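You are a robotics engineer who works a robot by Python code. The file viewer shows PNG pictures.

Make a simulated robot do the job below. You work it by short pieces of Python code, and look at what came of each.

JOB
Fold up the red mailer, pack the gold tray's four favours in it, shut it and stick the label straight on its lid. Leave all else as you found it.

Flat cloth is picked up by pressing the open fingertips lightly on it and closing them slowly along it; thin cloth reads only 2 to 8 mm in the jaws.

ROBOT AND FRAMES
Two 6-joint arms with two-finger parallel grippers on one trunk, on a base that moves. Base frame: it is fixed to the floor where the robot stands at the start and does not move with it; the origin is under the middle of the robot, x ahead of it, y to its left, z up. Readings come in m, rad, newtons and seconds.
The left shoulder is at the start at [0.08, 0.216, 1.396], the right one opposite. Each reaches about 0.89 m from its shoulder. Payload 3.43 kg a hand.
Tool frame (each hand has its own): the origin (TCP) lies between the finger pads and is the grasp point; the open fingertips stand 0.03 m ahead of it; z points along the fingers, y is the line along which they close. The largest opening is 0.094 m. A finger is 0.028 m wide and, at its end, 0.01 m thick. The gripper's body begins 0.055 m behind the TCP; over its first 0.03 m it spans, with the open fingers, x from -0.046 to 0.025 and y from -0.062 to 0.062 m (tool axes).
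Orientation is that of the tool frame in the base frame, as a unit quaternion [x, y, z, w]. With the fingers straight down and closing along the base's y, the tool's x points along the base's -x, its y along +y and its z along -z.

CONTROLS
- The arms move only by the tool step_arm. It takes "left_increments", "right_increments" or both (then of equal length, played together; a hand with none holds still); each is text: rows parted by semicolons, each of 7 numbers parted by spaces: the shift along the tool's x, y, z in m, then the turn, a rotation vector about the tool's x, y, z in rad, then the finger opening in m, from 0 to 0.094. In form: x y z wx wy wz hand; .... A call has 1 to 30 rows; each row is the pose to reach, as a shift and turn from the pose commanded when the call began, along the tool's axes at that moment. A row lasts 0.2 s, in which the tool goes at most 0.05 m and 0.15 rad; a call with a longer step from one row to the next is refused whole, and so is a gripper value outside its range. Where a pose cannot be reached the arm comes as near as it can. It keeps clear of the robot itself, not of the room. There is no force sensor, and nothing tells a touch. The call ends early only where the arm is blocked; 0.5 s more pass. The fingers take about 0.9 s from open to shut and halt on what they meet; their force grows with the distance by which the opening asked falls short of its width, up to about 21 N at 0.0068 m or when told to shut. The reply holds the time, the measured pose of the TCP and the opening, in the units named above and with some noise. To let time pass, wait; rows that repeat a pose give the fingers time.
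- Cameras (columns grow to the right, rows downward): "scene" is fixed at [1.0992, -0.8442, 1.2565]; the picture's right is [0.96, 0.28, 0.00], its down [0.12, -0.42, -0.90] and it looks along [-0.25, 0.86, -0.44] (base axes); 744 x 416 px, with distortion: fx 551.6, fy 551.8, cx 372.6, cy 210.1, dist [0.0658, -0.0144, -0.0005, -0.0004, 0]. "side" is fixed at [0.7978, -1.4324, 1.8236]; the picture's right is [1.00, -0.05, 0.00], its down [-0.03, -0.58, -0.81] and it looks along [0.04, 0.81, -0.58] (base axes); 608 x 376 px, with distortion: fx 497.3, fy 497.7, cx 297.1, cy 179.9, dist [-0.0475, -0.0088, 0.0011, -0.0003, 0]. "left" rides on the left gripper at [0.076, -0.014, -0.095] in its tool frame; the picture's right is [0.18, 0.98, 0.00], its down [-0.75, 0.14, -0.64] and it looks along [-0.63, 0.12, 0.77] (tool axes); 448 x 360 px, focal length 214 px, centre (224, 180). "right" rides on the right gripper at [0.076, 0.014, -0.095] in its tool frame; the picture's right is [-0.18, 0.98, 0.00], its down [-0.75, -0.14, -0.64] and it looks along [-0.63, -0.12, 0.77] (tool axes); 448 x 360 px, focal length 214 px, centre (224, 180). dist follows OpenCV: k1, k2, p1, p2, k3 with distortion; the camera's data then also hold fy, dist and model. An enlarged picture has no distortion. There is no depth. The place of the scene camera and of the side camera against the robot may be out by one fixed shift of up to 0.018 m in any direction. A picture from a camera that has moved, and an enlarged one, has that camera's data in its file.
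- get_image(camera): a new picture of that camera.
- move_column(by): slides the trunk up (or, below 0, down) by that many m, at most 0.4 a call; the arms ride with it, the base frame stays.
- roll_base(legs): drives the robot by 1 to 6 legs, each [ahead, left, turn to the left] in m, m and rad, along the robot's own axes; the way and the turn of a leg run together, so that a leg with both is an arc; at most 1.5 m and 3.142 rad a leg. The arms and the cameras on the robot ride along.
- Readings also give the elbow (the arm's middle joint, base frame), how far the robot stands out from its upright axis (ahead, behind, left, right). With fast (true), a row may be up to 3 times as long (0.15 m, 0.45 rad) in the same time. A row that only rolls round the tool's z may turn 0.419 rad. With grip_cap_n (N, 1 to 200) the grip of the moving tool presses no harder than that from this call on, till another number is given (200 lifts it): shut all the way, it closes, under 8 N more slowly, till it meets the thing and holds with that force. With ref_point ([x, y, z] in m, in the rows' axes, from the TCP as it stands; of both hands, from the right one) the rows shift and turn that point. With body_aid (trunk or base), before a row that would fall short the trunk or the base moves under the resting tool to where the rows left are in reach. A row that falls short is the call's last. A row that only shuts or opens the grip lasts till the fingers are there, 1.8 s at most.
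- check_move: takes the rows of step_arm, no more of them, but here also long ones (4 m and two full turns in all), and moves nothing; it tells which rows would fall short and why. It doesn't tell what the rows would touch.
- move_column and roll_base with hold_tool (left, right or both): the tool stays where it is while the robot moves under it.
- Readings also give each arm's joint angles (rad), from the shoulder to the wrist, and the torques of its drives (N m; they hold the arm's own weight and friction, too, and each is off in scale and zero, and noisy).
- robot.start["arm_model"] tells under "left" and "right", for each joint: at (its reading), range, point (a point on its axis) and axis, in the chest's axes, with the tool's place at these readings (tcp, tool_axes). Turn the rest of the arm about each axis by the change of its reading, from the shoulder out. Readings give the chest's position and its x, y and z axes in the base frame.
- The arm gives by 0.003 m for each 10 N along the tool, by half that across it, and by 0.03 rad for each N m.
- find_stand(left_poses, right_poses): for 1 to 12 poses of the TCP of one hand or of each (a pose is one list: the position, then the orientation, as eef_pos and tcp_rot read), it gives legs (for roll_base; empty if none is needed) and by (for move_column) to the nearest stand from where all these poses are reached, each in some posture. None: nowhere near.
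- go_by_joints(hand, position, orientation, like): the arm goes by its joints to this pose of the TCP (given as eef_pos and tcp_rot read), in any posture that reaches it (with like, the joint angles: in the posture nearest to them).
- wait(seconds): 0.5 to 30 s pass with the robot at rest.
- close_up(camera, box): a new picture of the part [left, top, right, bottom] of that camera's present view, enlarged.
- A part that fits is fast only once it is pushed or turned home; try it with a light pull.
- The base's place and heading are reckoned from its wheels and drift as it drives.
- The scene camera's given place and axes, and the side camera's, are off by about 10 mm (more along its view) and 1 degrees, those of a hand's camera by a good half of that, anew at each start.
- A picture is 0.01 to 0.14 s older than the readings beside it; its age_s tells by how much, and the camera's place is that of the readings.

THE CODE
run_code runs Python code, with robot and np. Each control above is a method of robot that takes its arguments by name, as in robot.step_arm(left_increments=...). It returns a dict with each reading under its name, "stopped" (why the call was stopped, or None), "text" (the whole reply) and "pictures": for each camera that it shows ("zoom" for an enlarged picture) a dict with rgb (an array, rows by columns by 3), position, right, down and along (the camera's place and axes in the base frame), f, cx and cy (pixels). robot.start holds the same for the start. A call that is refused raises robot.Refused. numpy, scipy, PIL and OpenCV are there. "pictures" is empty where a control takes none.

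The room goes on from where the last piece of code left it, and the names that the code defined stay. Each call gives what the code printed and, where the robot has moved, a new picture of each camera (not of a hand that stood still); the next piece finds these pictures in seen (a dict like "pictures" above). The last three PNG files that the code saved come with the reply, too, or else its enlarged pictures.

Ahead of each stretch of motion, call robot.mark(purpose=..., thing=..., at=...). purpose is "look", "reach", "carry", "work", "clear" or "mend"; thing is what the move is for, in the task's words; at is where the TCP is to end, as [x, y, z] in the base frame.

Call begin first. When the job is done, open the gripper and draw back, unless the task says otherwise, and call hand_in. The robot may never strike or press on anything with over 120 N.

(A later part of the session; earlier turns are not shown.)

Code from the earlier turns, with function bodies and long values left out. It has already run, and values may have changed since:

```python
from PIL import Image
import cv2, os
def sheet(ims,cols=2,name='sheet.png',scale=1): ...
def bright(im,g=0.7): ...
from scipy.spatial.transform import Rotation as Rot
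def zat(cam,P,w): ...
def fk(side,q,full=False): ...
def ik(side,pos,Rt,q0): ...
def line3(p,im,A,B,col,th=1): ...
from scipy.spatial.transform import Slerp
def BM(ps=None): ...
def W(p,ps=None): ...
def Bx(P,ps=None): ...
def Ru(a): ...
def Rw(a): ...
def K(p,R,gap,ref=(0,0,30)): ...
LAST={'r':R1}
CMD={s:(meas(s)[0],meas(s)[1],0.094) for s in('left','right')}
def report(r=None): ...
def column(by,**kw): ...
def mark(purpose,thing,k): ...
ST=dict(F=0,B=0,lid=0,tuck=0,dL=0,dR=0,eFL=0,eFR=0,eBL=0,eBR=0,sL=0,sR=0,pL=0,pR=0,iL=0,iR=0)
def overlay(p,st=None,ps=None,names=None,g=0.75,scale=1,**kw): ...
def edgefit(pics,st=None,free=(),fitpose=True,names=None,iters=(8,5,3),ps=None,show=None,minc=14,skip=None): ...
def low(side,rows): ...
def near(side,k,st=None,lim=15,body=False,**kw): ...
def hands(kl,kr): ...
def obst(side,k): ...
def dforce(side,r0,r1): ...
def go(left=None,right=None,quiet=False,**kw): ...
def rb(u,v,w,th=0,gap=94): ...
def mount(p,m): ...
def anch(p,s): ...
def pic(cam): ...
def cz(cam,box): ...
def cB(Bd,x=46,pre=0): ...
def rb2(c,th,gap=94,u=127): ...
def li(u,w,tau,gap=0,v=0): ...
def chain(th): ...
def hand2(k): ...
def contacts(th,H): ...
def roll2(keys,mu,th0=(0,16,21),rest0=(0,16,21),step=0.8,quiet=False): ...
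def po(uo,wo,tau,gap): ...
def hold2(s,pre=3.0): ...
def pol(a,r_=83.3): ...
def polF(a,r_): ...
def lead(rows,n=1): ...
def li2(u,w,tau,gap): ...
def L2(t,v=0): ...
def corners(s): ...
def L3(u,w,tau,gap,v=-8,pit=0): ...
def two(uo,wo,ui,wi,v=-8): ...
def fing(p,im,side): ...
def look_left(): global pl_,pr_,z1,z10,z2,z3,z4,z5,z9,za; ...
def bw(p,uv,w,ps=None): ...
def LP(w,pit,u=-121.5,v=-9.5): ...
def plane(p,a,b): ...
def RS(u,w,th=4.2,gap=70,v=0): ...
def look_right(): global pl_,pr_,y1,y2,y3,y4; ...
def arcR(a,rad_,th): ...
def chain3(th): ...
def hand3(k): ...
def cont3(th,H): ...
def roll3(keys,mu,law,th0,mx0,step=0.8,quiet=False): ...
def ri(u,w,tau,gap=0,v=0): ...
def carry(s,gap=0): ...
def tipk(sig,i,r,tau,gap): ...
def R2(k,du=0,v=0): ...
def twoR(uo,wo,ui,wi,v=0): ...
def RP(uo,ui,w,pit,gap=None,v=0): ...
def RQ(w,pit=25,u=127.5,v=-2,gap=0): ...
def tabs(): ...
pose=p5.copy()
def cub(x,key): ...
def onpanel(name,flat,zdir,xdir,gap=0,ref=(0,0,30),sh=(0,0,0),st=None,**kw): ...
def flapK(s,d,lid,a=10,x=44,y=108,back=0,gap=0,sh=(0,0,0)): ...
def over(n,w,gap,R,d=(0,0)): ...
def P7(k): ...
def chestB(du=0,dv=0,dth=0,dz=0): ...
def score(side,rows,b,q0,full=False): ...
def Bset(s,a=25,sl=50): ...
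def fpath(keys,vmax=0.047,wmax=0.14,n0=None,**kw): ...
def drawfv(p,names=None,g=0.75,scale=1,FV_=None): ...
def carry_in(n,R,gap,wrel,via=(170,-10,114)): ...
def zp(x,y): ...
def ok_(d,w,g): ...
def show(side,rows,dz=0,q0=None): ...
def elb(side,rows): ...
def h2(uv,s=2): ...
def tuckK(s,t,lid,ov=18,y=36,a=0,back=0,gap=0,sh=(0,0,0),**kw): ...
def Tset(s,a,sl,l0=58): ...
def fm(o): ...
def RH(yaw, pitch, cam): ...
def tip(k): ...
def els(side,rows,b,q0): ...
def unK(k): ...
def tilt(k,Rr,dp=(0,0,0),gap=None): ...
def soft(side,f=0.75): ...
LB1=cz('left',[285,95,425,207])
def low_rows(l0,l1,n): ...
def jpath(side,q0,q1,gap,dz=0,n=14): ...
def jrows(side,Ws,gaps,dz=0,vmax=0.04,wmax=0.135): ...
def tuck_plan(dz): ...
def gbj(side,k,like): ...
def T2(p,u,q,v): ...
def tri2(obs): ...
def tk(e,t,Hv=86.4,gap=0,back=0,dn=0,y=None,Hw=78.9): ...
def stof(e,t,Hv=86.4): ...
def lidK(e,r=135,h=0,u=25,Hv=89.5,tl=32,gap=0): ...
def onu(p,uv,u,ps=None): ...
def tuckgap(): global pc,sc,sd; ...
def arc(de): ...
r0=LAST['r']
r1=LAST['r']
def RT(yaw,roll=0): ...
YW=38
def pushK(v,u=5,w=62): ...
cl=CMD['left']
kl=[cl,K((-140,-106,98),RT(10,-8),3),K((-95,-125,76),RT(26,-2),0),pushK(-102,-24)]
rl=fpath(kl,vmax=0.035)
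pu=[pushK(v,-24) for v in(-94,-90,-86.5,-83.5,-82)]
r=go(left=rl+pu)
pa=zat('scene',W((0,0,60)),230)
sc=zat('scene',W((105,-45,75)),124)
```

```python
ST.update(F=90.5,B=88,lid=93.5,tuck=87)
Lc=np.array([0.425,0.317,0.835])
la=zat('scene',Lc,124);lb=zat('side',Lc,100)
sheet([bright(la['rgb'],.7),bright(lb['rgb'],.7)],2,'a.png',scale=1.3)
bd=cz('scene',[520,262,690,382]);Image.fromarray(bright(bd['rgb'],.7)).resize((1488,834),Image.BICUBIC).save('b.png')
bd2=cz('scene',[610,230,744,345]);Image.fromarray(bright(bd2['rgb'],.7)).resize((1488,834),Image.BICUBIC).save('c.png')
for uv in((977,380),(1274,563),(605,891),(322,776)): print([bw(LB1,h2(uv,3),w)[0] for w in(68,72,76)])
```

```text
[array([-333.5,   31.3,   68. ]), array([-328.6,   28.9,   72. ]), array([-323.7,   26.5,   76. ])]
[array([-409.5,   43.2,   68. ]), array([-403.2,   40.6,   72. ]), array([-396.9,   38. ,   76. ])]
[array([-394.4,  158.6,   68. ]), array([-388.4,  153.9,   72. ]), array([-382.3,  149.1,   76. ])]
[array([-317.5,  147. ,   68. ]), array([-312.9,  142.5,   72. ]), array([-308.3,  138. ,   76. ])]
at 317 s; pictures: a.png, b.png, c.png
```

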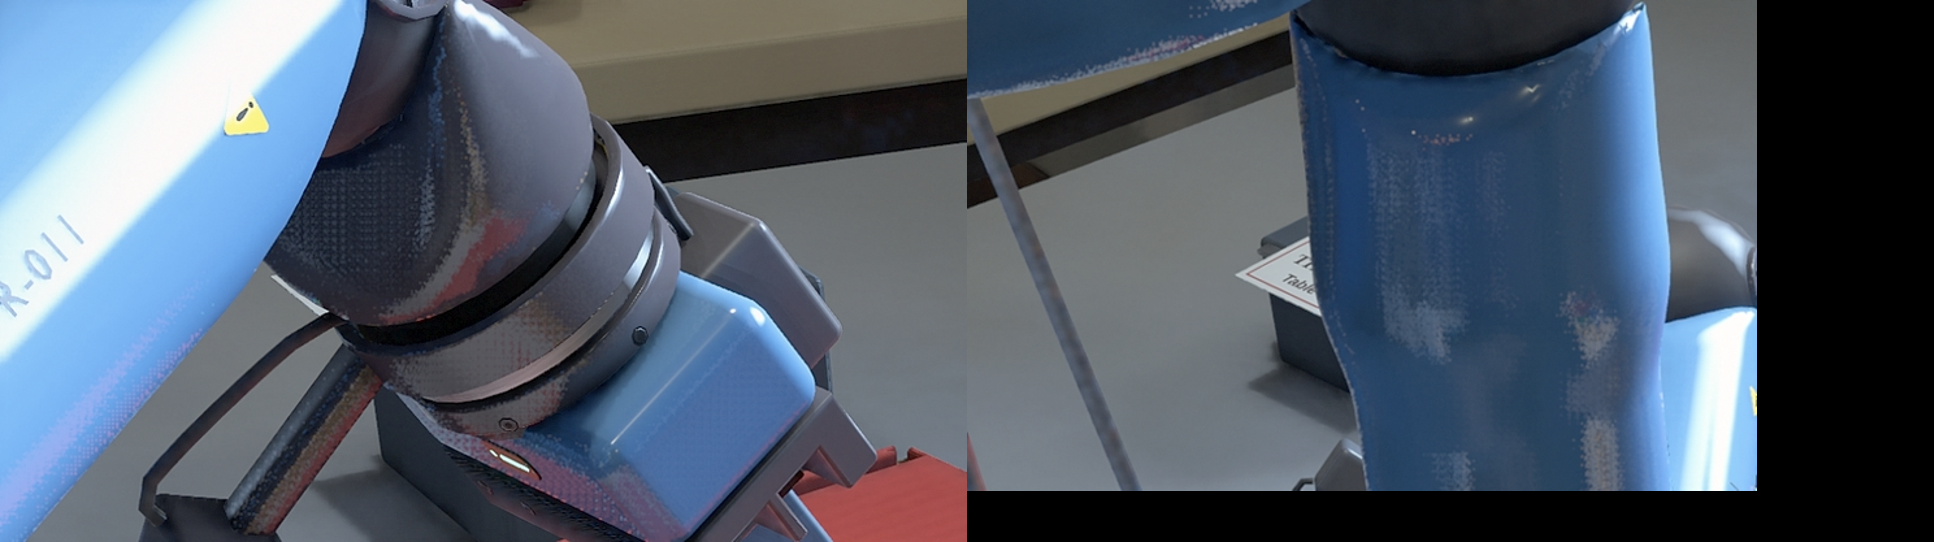

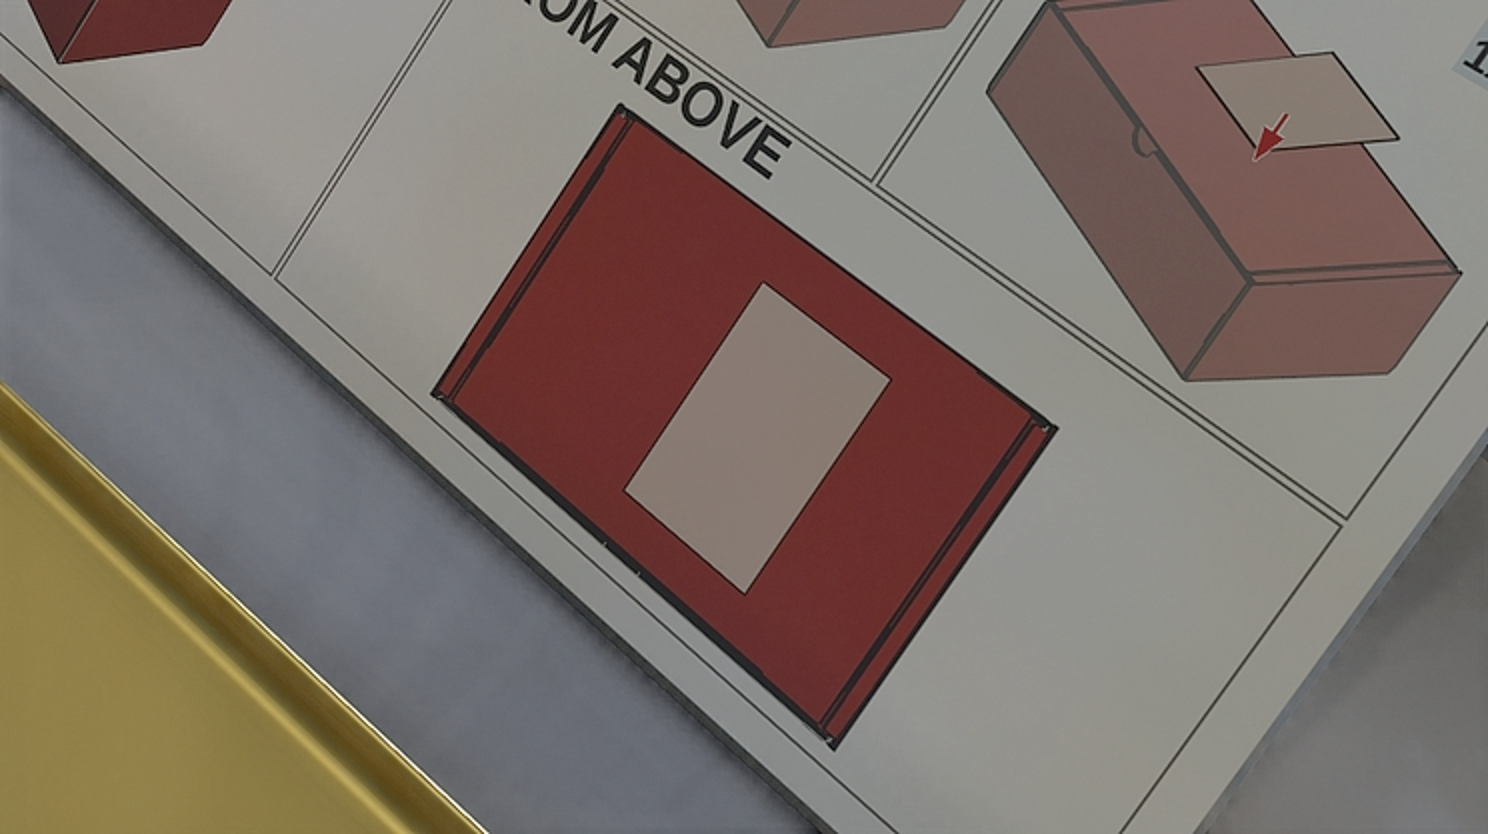

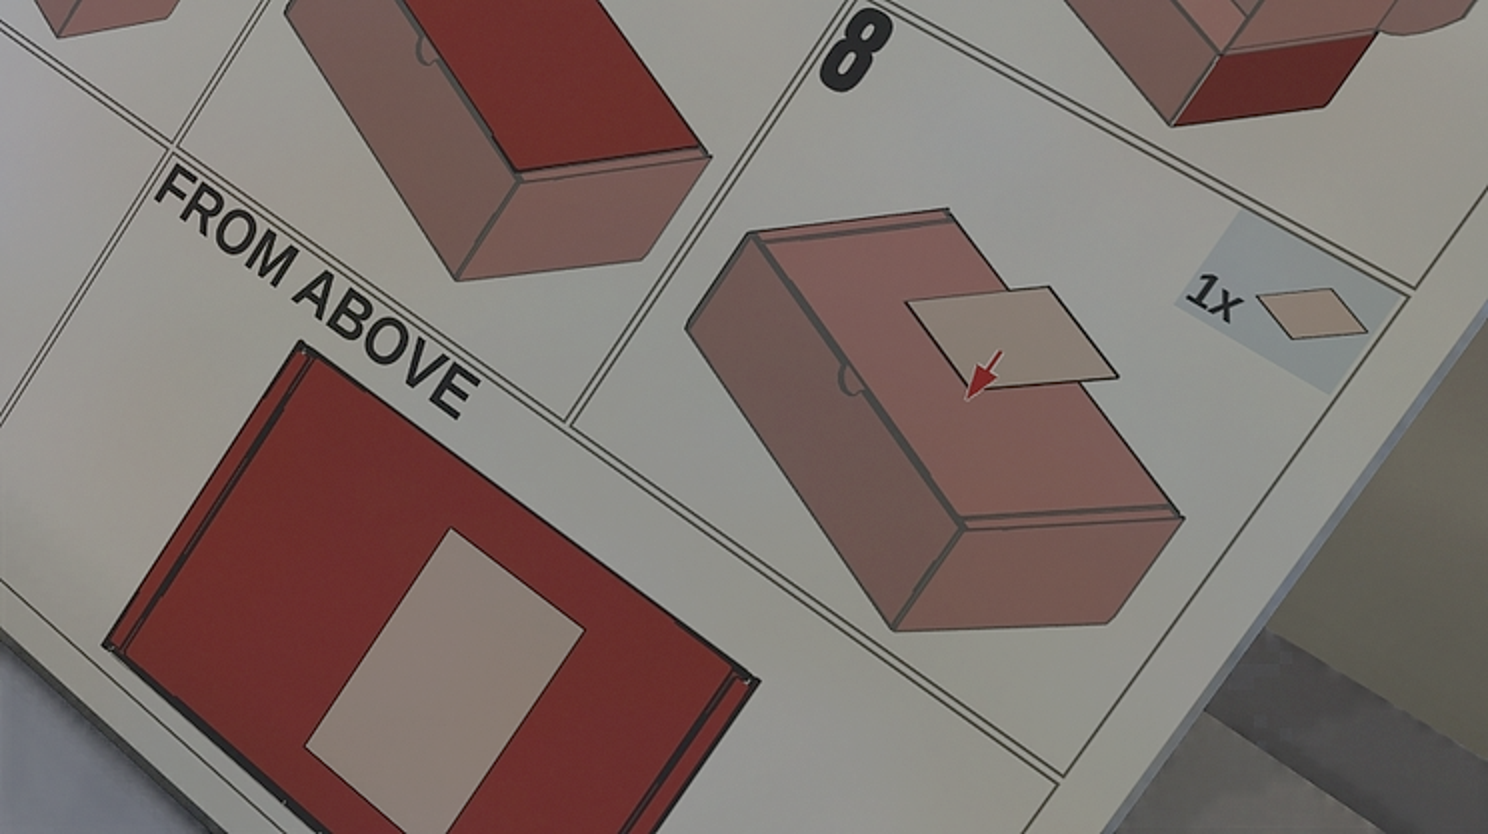

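```python
Hm=cv2.getPerspectiveTransform(np.float32([(620,104),(1057,429),(835,748),(431,393)]),np.float32([(-129.6,83.7),(129.6,83.7),(129.6,-83.7),(-129.6,-83.7)]))
lc=cv2.perspectiveTransform(np.float32([[(763,282),(891,380),(744,595),(624,490)]]),Hm)[0];print(lc.round(1),lc.mean(0))
LN=np.array([-366.3,35.0,71.5]);LY=-8.2
def pickK(d,gap,h=0,pitch=0): return K(LN+Rw(LY)@np.array([0,d,h]),RH(LY,pitch,1),gap)
def placeK(p=10,h=0,far=(20,62,80.3),L=99,yaw=0,gap=0): return K(np.array(far)+[0,0,h],RH(yaw,p,1),gap,ref=(0,0,30+L))
def els2(side,rows,b,q0):
    c,A=chestB(*b);q=np.array(q0,float)
    for k in rows:
        q,e,m=ik(side,A.T@(k[0]-c),A.T@k[1],q);P=fk(side,q,True)[2];print('  ',tip(k),q.round(2),'el',round(np.hypot(*P[3][:2])*1000),'wr',round(np.hypot(*P[5][:2])*1000),'e',round(e,4))
ks=[pickK(-25,24),pickK(15,0),pickK(15,0,30,2),K((-320,55,140),RH(-8,15,1),0),K((-250,40,160),RH(-8,30,1),0),K((-180,25,165),RH(-6,32,1),0),K((-90,-5,155),RH(-3,25,1),0),placeK(14,25),placeK(10)]
for b in((0,0,0,0),(0,0,0,-0.05),(0,-30,0,-0.04)):
    print(b);els2('left',ks,b,[0.6,-0.2,0,1.5,1.8,-0.8,-0.4])
```

```text
[[-18.1  57.6]
 [ 57.6  57.5]
 [ 57.6 -58.6]
 [-17.9 -57.9]] [19.811  -0.3691]
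(0, 0, 0, 0)
   [-370.   10.   72.] [ 0.57 -0.18  0.    1.38  1.92 -0.84 -0.51] el 208 wr 459 e 0.0
   [-364.   50.   72.] [ 0.47 -0.1   0.    1.3   1.99 -0.75 -0.55] el 231 wr 479 e 0.0
   [-364.   50.  102.] [ 0.47 -0.14  0.    1.48  1.8  -0.7  -0.33] el 219 wr 479 e 0.0
   [-320.   55.  140.] [ 0.3  -0.22  0.    1.84  1.   -0.59  0.52] el 207 wr 455 e 0.0
   [-250.   40.  160.] [ 0.03 -0.23  0.    2.09  0.27 -0.84  1.27] el 217 wr 413 e 0.0
   [-180.   25.  165.] [-0.27 -0.25  0.    2.14 -0.11 -0.89  1.69] el 231 wr 362 e 0.0
   [-90.  -5. 155.] [-0.69 -0.26  0.    2.04 -0.71 -0.86  2.35] el 255 wr 285 e 0.0
   [ 20. -34. 129.] [-1.09 -0.1   0.    1.68 -1.28 -1.05  2.98] el 229 wr 238 e 0.0
   [ 20. -35.  97.] [-1.08 -0.09  0.    1.6  -1.31 -1.01  3.  ] el 228 wr 238 e 0.0213
(0, 0, 0, -0.05)
   [-370.   10.   72.] [ 0.57 -0.24  0.    1.6   1.78 -0.79 -0.29] el 193 wr 459 e 0.0
   [-364.   50.   72.] [ 0.47 -0.16  0.    1.53  1.81 -0.7  -0.31] el 216 wr 479 e 0.0
   [-364.   50.  102.] [ 0.47 -0.18  0.    1.68  1.61 -0.67 -0.08] el 210 wr 479 e 0.0
   [-320.   55.  140.] [ 0.3  -0.22  0.    1.99  0.83 -0.68  0.73] el 207 wr 455 e 0.0
   [-250.   40.  160.] [ 0.03 -0.19  0.    2.22  0.24 -1.    1.32] el 219 wr 413 e 0.0
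   [-180.   25.  165.] [-0.27 -0.2   0.    2.27 -0.1  -1.06  1.67] el 230 wr 362 e 0.0
   [-90.  -5. 155.] [-0.69 -0.24  0.    2.18 -0.63 -0.98  2.22] el 251 wr 285 e 0.0
   [ 20. -34. 129.] [-1.09 -0.1   0.    1.84 -1.2  -1.1   2.81] el 230 wr 238 e 0.0
   [ 20. -35.  97.] [-1.1  -0.1   0.    1.7  -1.35 -1.05  3.  ] el 231 wr 234 e 0.0019
(0, -30, 0, -0.04)
   [-370.   10.   72.] [ 0.5  -0.16  0.    1.5   1.83 -0.74 -0.35] el 214 wr 478 e 0.0
   [-364.   50.   72.] [ 0.42 -0.07  0.    1.42  1.88 -0.66 -0.38] el 237 wr 499 e 0.0
   [-364.   50.  102.] [ 0.42 -0.1   0.    1.57  1.66 -0.63 -0.13] el 229 wr 499 e 0.0
   [-320.   55.  140.] [ 0.27 -0.14  0.    1.89  0.81 -0.64  0.74] el 222 wr 476 e 0.0
   [-250.   40.  160.] [ 0.02 -0.12  0.    2.12  0.23 -0.97  1.32] el 228 wr 438 e 0.0
   [-180.   25.  165.] [-0.24 -0.13  0.    2.17 -0.08 -1.03  1.65] el 229 wr 389 e 0.0
   [-90.  -5. 155.] [-0.63 -0.17  0.    2.09 -0.59 -0.93  2.18] el 238 wr 314 e 0.0
   [ 20. -34. 129.] [-1.01 -0.06  0.    1.76 -1.19 -1.02  2.82] el 220 wr 268 e 0.0
   [ 20. -35.  97.] [-1.02 -0.06  0.    1.63 -1.34 -0.97  3.  ] el 220 wr 263 e 0.0037
at 317 s; pictures: none, as the robot has not moved
```

```python
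CAM=-1
def pickK(d,gap,h=0,pitch=0): return K(LN+Rw(LY)@np.array([0,d,h]),RH(LY,pitch,CAM),gap)
def placeK(p=10,h=0,far=(20,60,80.3),L=99,yaw=0,gap=0): return K(np.array(far)+[0,0,h],RH(yaw,p,CAM),gap,ref=(0,0,30+L))
ks=[pickK(-25,24),pickK(15,0),pickK(15,0,25,0),K((-320,40,110),RH(-8,-2,CAM),0),K((-250,25,115),RH(-8,-5,CAM),0),K((-180,10,120),RH(-6,-5,CAM),0),K((-90,-15,120),RH(-3,0,CAM),0),placeK(8,25),placeK(10),placeK(12,far=(20,35,80))]
for b in((0,0,0,0.08),(0,0,0,0.11),(0,0,0,0.14)):
    print(b);els2('left',ks,b,[0.6,-0.2,0,1.5,-1.2,0.8,-0.5])
```

```text
(0, 0, 0, 0.08)
   [-370.   10.   72.] [ 0.57 -0.01  0.    0.9  -1.    0.98 -0.86] el 256 wr 459 e 0.0
   [-364.   50.   72.] [ 0.47  0.08  0.    0.78 -0.89  0.93 -0.94] el 283 wr 479 e 0.0
   [-364.   50.   97.] [ 0.47  0.01  0.    0.98 -0.97  0.86 -0.81] el 260 wr 479 e 0.0
   [-320.   40.  110.] [ 0.34 -0.09  0.    1.11 -0.82  0.78 -0.9 ] el 233 wr 439 e 0.0
   [-250.   25.  115.] [ 0.07 -0.16  0.    1.15 -0.42  0.72 -1.22] el 222 wr 380 e 0.0
   [-180.   10.  120.] [-0.3  -0.2   0.    1.21  0.21  0.67 -1.75] el 231 wr 321 e 0.0
   [-90. -15. 120.] [-0.77 -0.18  0.    1.27  1.02  0.79 -2.43] el 243 wr 254 e 0.0
   [ 20. -38. 119.] [-1.11 -0.01  0.    1.21  1.51  1.03 -2.79] el 209 wr 230 e 0.0
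   [ 20. -37.  97.] [-1.11  0.01  0.    1.13  1.52  1.02 -2.75] el 204 wr 232 e 0.0
   [ 20. -62. 101.] [-1.17 -0.04  0.    1.23  1.61  1.07 -2.83] el 213 wr 210 e 0.0
(0, 0, 0, 0.11)
   [-370.   10.   72.] [ 0.57  0.11  0.    0.59 -0.91  1.09 -1.04] el 296 wr 459 e 0.0
   [-364.   50.   72.] [ 0.47  0.33  0.    0.22 -0.75  1.15 -1.21] el 356 wr 479 e 0.0003
   [-364.   50.   97.] [ 0.47  0.1   0.    0.73 -0.87  0.95 -0.97] el 289 wr 479 e 0.0
   [-320.   40.  110.] [ 0.34 -0.01  0.    0.9  -0.73  0.87 -1.02] el 252 wr 439 e 0.0
   [-250.   25.  115.] [ 0.07 -0.08  0.    0.94 -0.37  0.84 -1.29] el 233 wr 380 e 0.0
   [-180.   10.  120.] [-0.3  -0.13  0.    1.01  0.18  0.78 -1.71] el 230 wr 321 e 0.0
   [-90. -15. 120.] [-0.77 -0.12  0.    1.09  0.93  0.85 -2.3 ] el 233 wr 254 e 0.0
   [ 20. -38. 119.] [-1.11  0.04  0.    1.04  1.45  1.05 -2.66] el 198 wr 230 e 0.0
   [ 20. -37.  97.] [-1.11  0.08  0.    0.94  1.44  1.03 -2.6 ] el 192 wr 232 e 0.0
   [ 20. -62. 101.] [-1.17  0.02  0.    1.06  1.55  1.07 -2.69] el 201 wr 210 e 0.0
(0, 0, 0, 0.14)
   [-370.   10.   72.] [ 0.56  0.27  0.    0.22 -0.83  1.18 -1.21] el 345 wr 454 e 0.0117
   [-364.   50.   72.] [ 0.46  0.31  0.    0.22 -0.74  1.09 -1.22] el 352 wr 471 e 0.0201
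   [-364.   50.   97.] [ 0.47  0.32  0.    0.22 -0.75  1.14 -1.21] el 355 wr 478 e 0.0036
   [-320.   40.  110.] [ 0.34  0.12  0.    0.58 -0.65  1.02 -1.17] el 287 wr 439 e 0.0
   [-250.   25.  115.] [ 0.07  0.03  0.    0.65 -0.32  1.   -1.37] el 254 wr 380 e 0.0
   [-180.   10.  120.] [-0.3  -0.03  0.    0.76  0.16  0.93 -1.68] el 233 wr 321 e 0.0
   [-90. -15. 120.] [-0.77 -0.04  0.    0.87  0.85  0.94 -2.16] el 222 wr 254 e 0.0
   [ 20. -38. 119.] [-1.11  0.12  0.    0.82  1.37  1.07 -2.5 ] el 184 wr 230 e 0.0
   [ 20. -37.  97.] [-1.11  0.18  0.    0.68  1.35  1.06 -2.42] el 177 wr 232 e 0.0
   [ 20. -62. 101.] [-1.17  0.09  0.    0.84  1.47  1.08 -2.53] el 185 wr 209 e 0.0
at 317 s; pictures: none, as the robot has not moved
```

```python
cl=CMD['left'];cr=CMD['right'];ev=BM()@np.array([0,1,0])/1000;ez=np.array([0,0,0.001])
xs=(4,11,18,24)
rl=[(cl[0]+ev*x,cl[1],0.0) for x in xs];rr=[(cr[0]+ev*x+ez*1.0,cr[1],0.0) for x in xs]
mark('carry','red mailer',rl[-1])
r=go(left=rl,right=rr)
rl=[(cl[0]+ev*x,cl[1],0.0) for x in(17,6)];rr=[(cr[0]+ev*24+ez*z,cr[1],0.0) for z in(5,12)]
mark('clear','red mailer',(rr[-1][0]+[0,0,0.08],))
r=go(left=rl,right=rr,quiet=True)
r=column(0.078);print(r['stopped']);report()
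ps=pose.copy();ps[:3]+=ev*24.5
pa=zat('scene',W((0,25,60)),230);pb=zat('side',W((0,25,60)),160);pl_=pic('left');pr_=pic('right')
ps_,st_=edgefit([pa,pb,pl_,pr_],ST,free=('B','F'),names=['F','sR','sL','base','B'],iters=(8,5,3),ps=ps)
Image.fromarray(overlay(pa,st_,ps_,names=['F','sR','sL','lid'],scale=2,g=0.6)).save('a.png')
sheet([overlay(pl_,st_,ps_,names=['F','sR','sL','lid'],scale=2),overlay(pr_,st_,ps_,names=['F','sR','sL','lid'],scale=2)],2,'t.png')
```

```text
left tip [-17.9 -63.   65.3] meas-cmd [-0.6  1.3  3.5] rot [-0.3  0.2 -0.1] gap 0.0 tq [-1.66, 3.79, 0.04, 5.17, 0.77, 0.7, -0.29]
right tip [35.4 -5.  85.3] meas-cmd [-2.   1.5 -1.2] rot [ 0.1 -0.   0.2] gap 0.0 tq [0.12, 6.92, 1.05, 5.65, -0.22, 0.55, 0.14]
t 317.9 chest [0.3923, -0.346, 1.3472] stopped None {}
None
left tip [-19.3 -78.4 142.5] meas-cmd [-2.1  3.9  3.1] rot [-0.2  0.1 -0.3] gap 0.0 tq [-1.4, 2.36, 0.16, 5.69, 0.59, 0.74, -0.2]
right tip [ 36.1  -5.3 171.4] meas-cmd [-1.4  1.2 -3.6] rot [ 0.2 -0.1  0.3] gap 0.0 tq [-0.24, 8.84, 0.86, 6.49, -0.33, 0.54, 0.13]
t 320.2 chest [0.3928, -0.3474, 1.4247] stopped None {}
n [243, 202, 48, 76] med 0.41 shift [ 2.7 25.5  0. ] yaw -2.10 {'B': np.float64(84.5), 'F': np.float64(93.4)}
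at 320 s; pictures: scene, right, left, side, a.png, t.png
```

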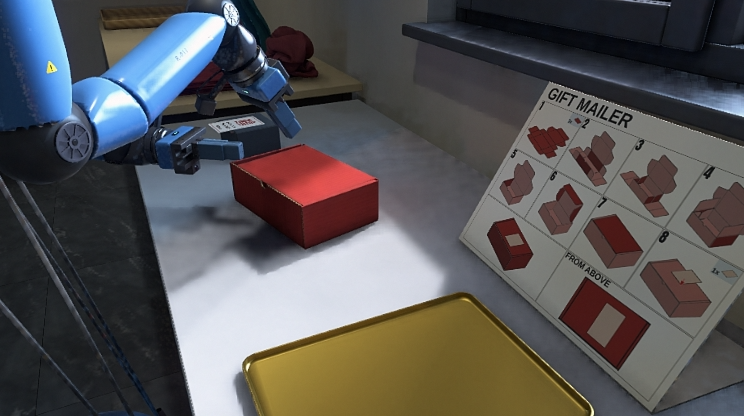

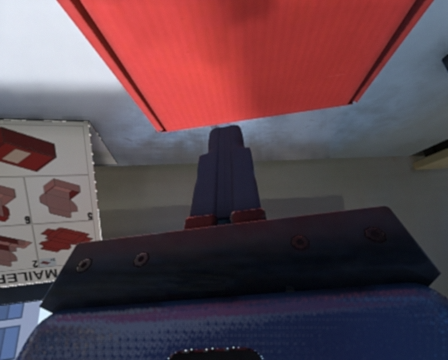

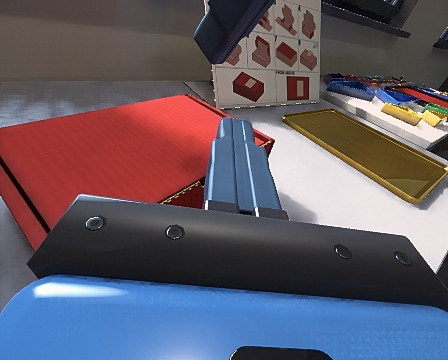

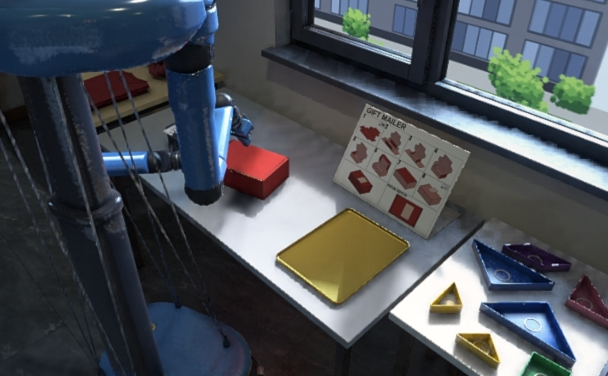

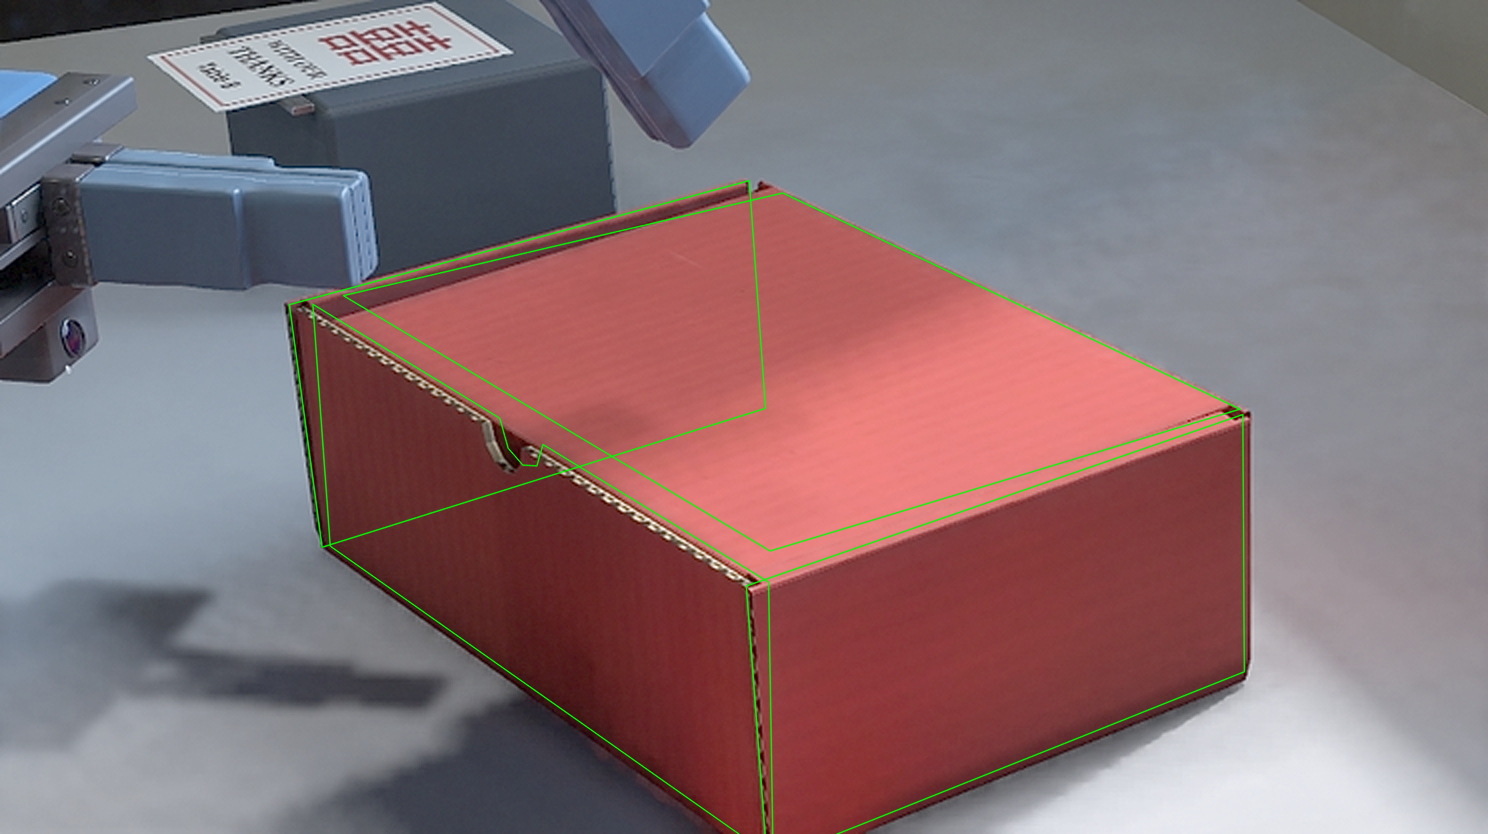

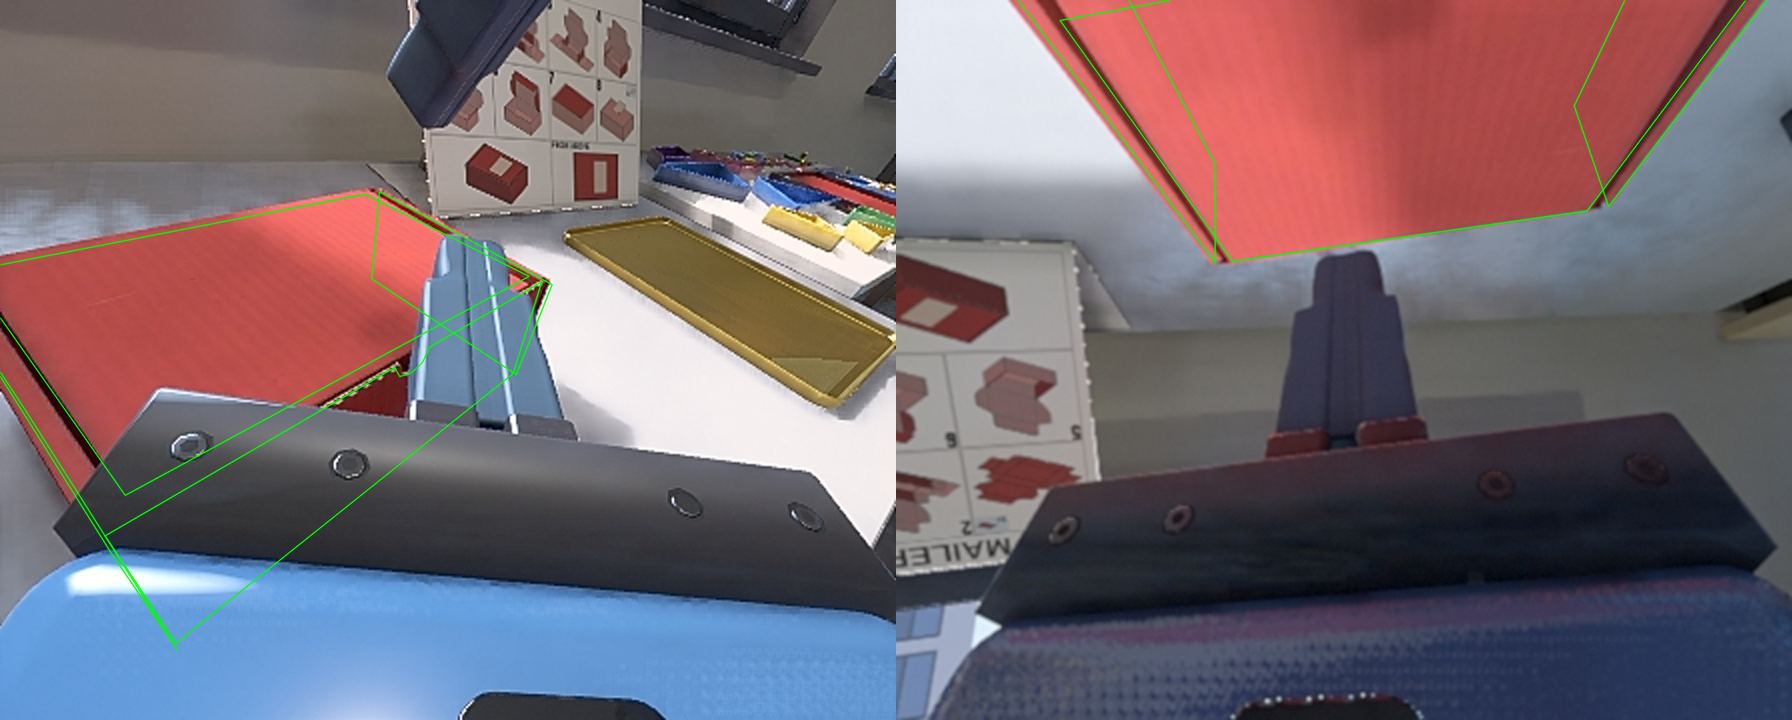

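```python
LNw=W(LN);pose[:]=ps_;ST.update(F=90.5,B=88,lid=94,tuck=87)
for nm,uv in(('FL',(287,304)),('BL',(748,181)),('FR',(752,590)),('BR',(1250,418)),('hinge L',(762,185)),('hinge R',(1249,411))): print(nm,bw(pa,h2(uv),80.5)[0])
for nm,a_,b_ in(('nl',(149,57),(1274,563)),('nr',(220,111),(977,380)),('fr',(513,52),(322,776)),('fl',(437,2),(605,891))):
    X,e=tri2([(pa,h2(a_)),(LB1,h2(b_,3))]);print(nm,Bx(X).round(1),e,bw(pa,h2(a_),71.5)[0],bw(LB1,h2(b_,3),71.5)[0])
for nm,uv in(('bar R',(300,103)),('bar R2',(313,104)),('body fr',(335,118))): print(nm,bw(pa,h2(uv),70)[0])
print(Bx(LNw))
```

```text
FL [-126.9  -83.4   80.5]
BL [-125.9   82.3   80.5]
FR [129.7 -83.2  80.5]
BR [130.1  82.8  80.5]
hinge L [-119.6   83.7   80.5]
hinge R [126.1  85.7  80.5]
nl [-407.     0.5   71.5] [np.float64(0.1), np.float64(0.1)] [-407.1    0.4   71.5] [-407.     0.5   71.5]
nr [-330.9   -8.4   72.1] [np.float64(0.5), np.float64(0.5)] [-332.4   -7.2   71.5] [-331.8   -8.5   71.5]
fr [-318.2  103.8   73.1] [np.float64(0.2), np.float64(0.2)] [-322.4  105.8   71.5] [-320.3  105.9   71.5]
fl [-396.1  114.5   71.7] [np.float64(0.1), np.float64(0.1)] [-396.7  114.9   71.5] [-396.2  114.5   71.5]
bar R [-325.7   20.4   70. ]
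bar R2 [-321.6   23.4   70. ]
body fr [-302.4   22.2   70. ]
[-369.0814   -4.0622   71.5   ]
at 320 s; pictures: none, as the robot has not moved
```

```python
LN=np.array([-369.3,-3.8,71.7]);LY=-5.9
soft('left',0.75);soft('right',0.6)
cl=CMD['left'];Rl=unK(cl)[1];hP=pickK(-20,26);Rh=unK(hP)[1]
mid=Slerp([0,1],Rot.from_matrix([Rl,Rh]))([0.4,0.8]).as_matrix()
kl=[cl,K((-150,-62,128),mid[0],8),K((-300,-40,98),mid[1],20),hP]
rl=fpath(kl,vmax=0.04)
_=show('left',rl);print([(near('left',k,lim=20),obst('left',k)[0],hands(k,CMD['right']),float(low('left',[k]))) for k in rl])
```

```text
left 15 rows maxerr 0.0000 minmargin 0.85 maxdq 0.12 lowest elbow [-241. -459.  298.] q end [ 0.55 -0.01  0.    0.91 -0.98  0.97 -0.86]
[ -32. -100.  141.] [-0.25 -0.28  0.    1.41 -1.07  0.81 -2.16] el 232 wr 326 e 0.0
[-49. -93. 140.] [-0.2  -0.26  0.    1.37 -1.03  0.86 -2.12] el 228 wr 333 e 0.0
[-69. -86. 138.] [-0.14 -0.25  0.    1.33 -1.    0.91 -2.06] el 225 wr 341 e 0.0
[-92. -78. 136.] [-0.07 -0.24  0.    1.28 -0.96  0.95 -1.99] el 222 wr 349 e 0.0
[-117.  -71.  133.] [-0.01 -0.22  0.    1.23 -0.93  0.99 -1.91] el 219 wr 358 e 0.0
[-143.  -64.  129.] [ 0.06 -0.2   0.    1.19 -0.91  1.02 -1.82] el 218 wr 367 e 0.0
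[-172.  -58.  125.] [ 0.13 -0.19  0.    1.15 -0.9   1.05 -1.71] el 217 wr 376 e 0.0
[-201.  -53.  120.] [ 0.21 -0.17  0.    1.11 -0.89  1.06 -1.6 ] el 218 wr 385 e 0.0
[-232.  -49.  114.] [ 0.29 -0.16  0.    1.08 -0.9   1.07 -1.47] el 219 wr 396 e 0.0
[-261.  -46.  108.] [ 0.36 -0.14  0.    1.06 -0.91  1.07 -1.35] el 222 wr 406 e 0.0
[-289.  -42.  101.] [ 0.42 -0.12  0.    1.03 -0.93  1.06 -1.23] el 226 wr 418 e 0.0
[-314.  -37.   94.] [ 0.46 -0.09  0.    1.   -0.94  1.03 -1.12] el 232 wr 429 e 0.0
[-336.  -32.   86.] [ 0.5  -0.07  0.    0.97 -0.96  1.01 -1.02] el 240 wr 440 e 0.0
[-356.  -28.   78.] [ 0.53 -0.04  0.    0.94 -0.97  0.99 -0.93] el 248 wr 451 e 0.0
[-371.  -24.   72.] [ 0.55 -0.01  0.    0.91 -0.98  0.97 -0.86] el 256 wr 460 e 0.0
[({}, 199, 77, 90.1), ({}, 188, 85, 83.4), ({}, 175, 96, 71.6), ({}, 157, 112, 59.3), ({}, 139, 134, 48.0), ({}, 120, 159, 38.4), ({}, 104, 182, 31.0), ({}, 95, 207, 26.0), ({}, 72, 234, 23.4), ({}, 45, 261, 23.0), ({}, 26, 284, 24.5), ({}, 22, 306, 22.1), ({}, 20, 327, 19.8), ({}, 19, 341, 17.9), ({}, 18, 354, 16.7)]
at 320 s; pictures: none, as the robot has not moved
```

```python
mark('reach','label',pickK(14,0))
r=go(left=rl)
hz=cz('left',[120,30,360,223]);PLB=hz
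def labcorn(LN=None,LY_=None):
    return [globals()['LN']+Rw(LY)@np.array(x,float) for x in((-38,0,0),(38,0,0),(38,114.5,0),(-38,114.5,0))]
def drawlab(p,C,scale=2,g=0.75):
    im=overlay(p,names=['none'],g=g,scale=scale);q=dict(p)
    for k in('f','fy'):
        if k in q:q[k]=q[k]*scale
    q['cx']=(q['cx']+.5)*scale-.5;q['cy']=(q['cy']+.5)*scale-.5
    for i in range(4): line3(q,im,W(C[i]),W(C[(i+1)%4]),(0,255,0))
    return im
Image.fromarray(drawlab(hz,labcorn(),3)).save('a.png')
la=zat('scene',W(LN),124);Image.fromarray(drawlab(la,labcorn(),2)).save('b.png')
```

```text
left tip [-372.   -27.6   72.7] meas-cmd [-0.6 -3.9  1. ] rot [-0.1 -0.  -0.1] gap 26.5 tq [-1.47, 6.22, 0.28, 4.21, 0.59, 0.93, -0.2]
right tip [ 35.4 -30.7 172.6] meas-cmd [ 0.3 -0.6 -0.3] rot [0.  0.  0.1] gap 0.0 tq [-0.05, 8.33, 0.84, 6.27, -0.29, 0.61, 0.09]
t 324.1 chest [0.3926, -0.3473, 1.4247] stopped None {}
at 324 s; pictures: scene, left, side, a.png, b.png
```

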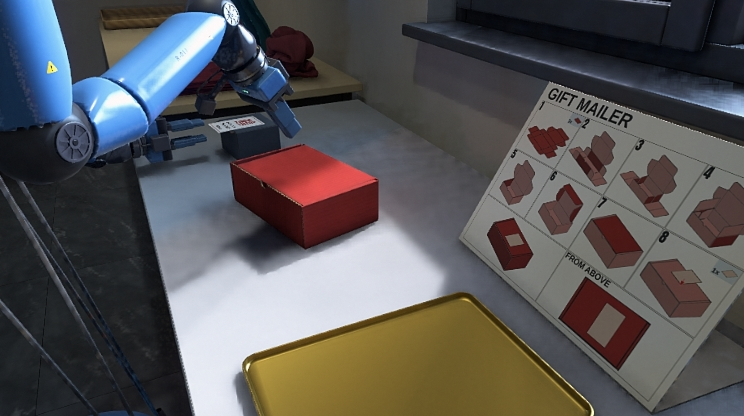

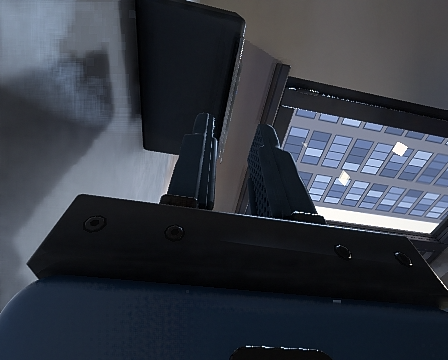

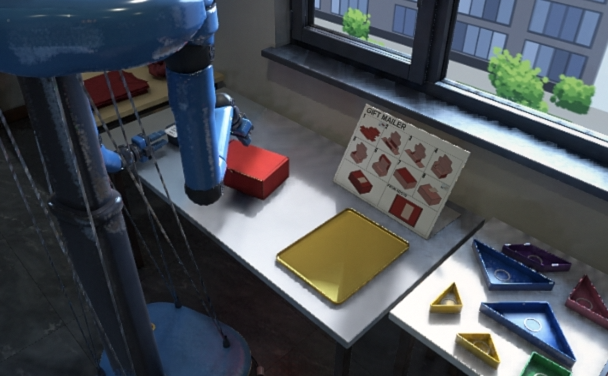

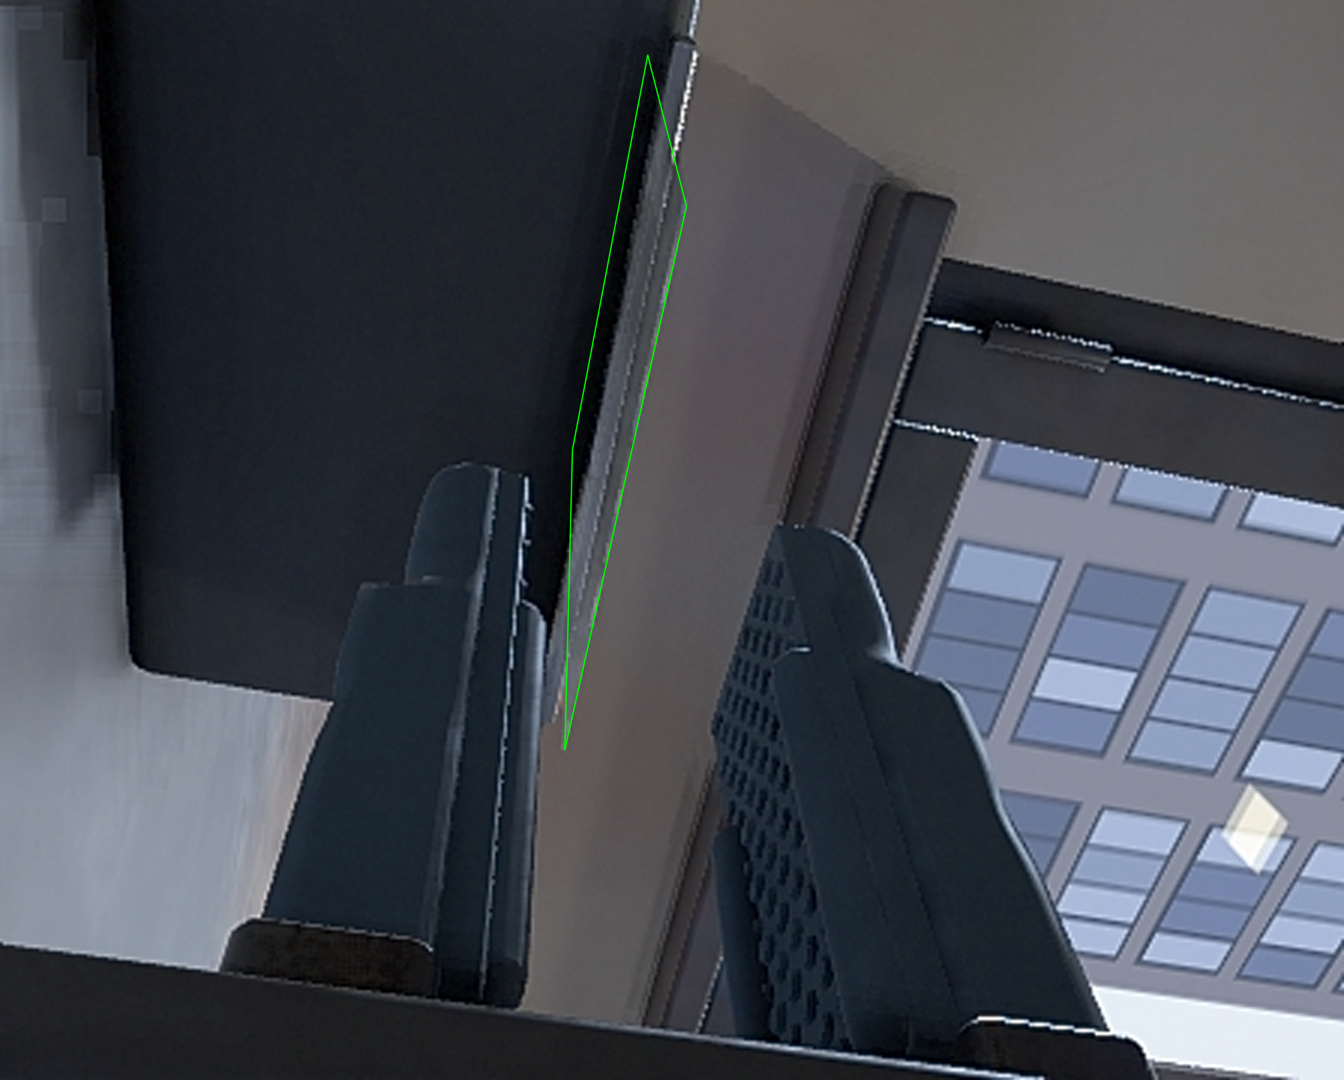

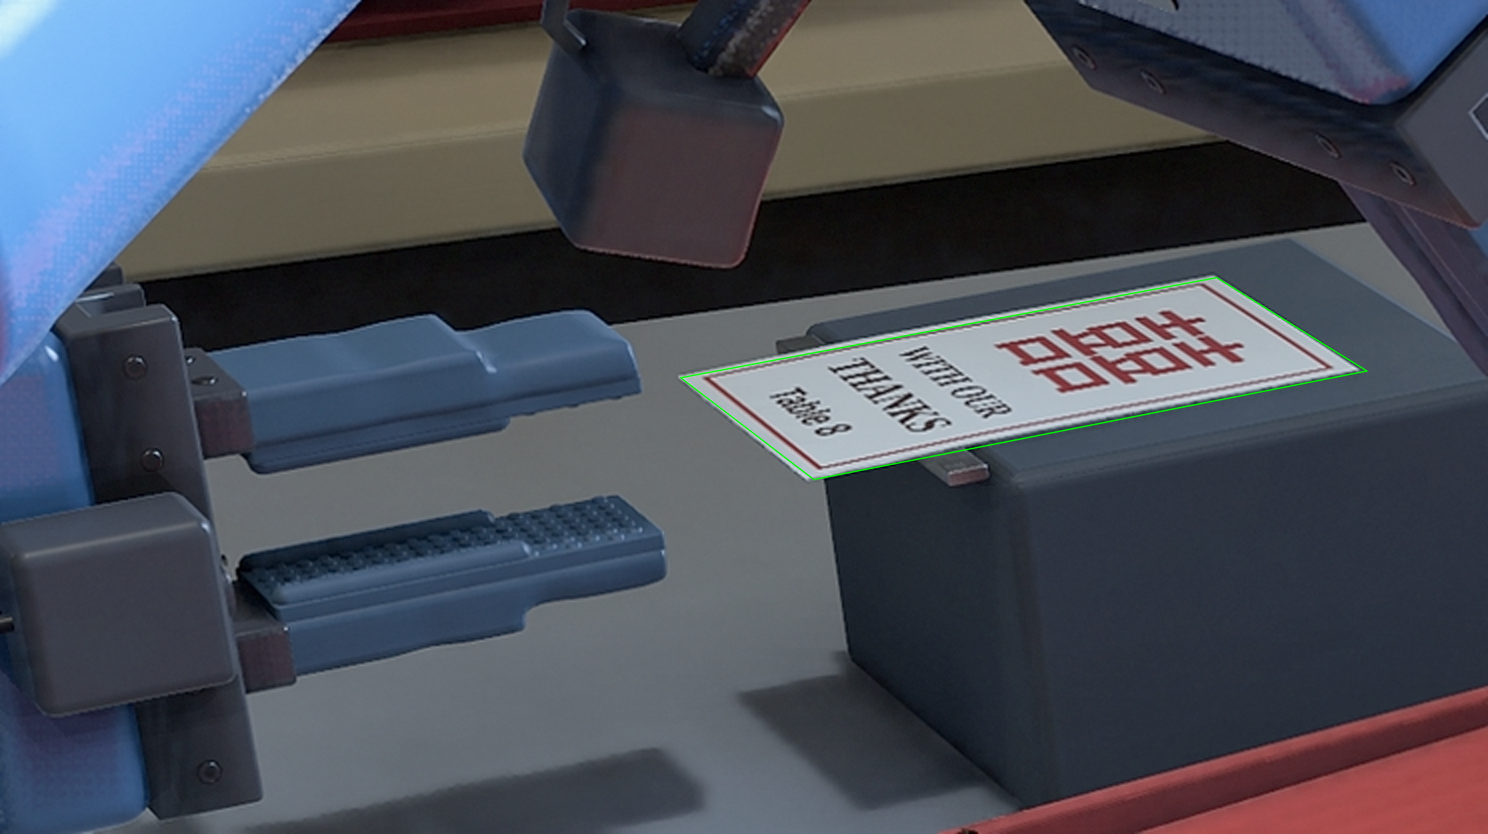

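```python
soft('left',0.8)
rl=[pickK(-6,20,0.5),pickK(7,14,0.5),pickK(14,12,0.5),pickK(14,0,0.5)]
r=go(left=rl)
la=zat('scene',W(LN+[0,20,0]),124);Image.fromarray(drawlab(la,labcorn(),2)).save('b.png')
hz=cz('left',[150,50,330,195]);Image.fromarray(drawlab(hz,labcorn(),2,g=0.55)).save('a.png')
```

```text
left tip [-366.6   12.6   72.4] meas-cmd [1.2 2.5 0.2] rot [-0.  0. -0.] gap 0.3 tq [-1.72, 7.75, 0.45, 3.55, 0.62, 0.74, -0.31]
right tip [ 35.5 -30.7 172.7] meas-cmd [ 0.4 -0.7 -0.2] rot [-0.  0.  0.] gap 0.0 tq [0.17, 8.15, 0.89, 6.19, -0.29, 0.62, 0.09]
t 325.6 chest [0.3927, -0.3476, 1.4247] stopped None {}
at 326 s; pictures: scene, left, side, b.png, a.png
```

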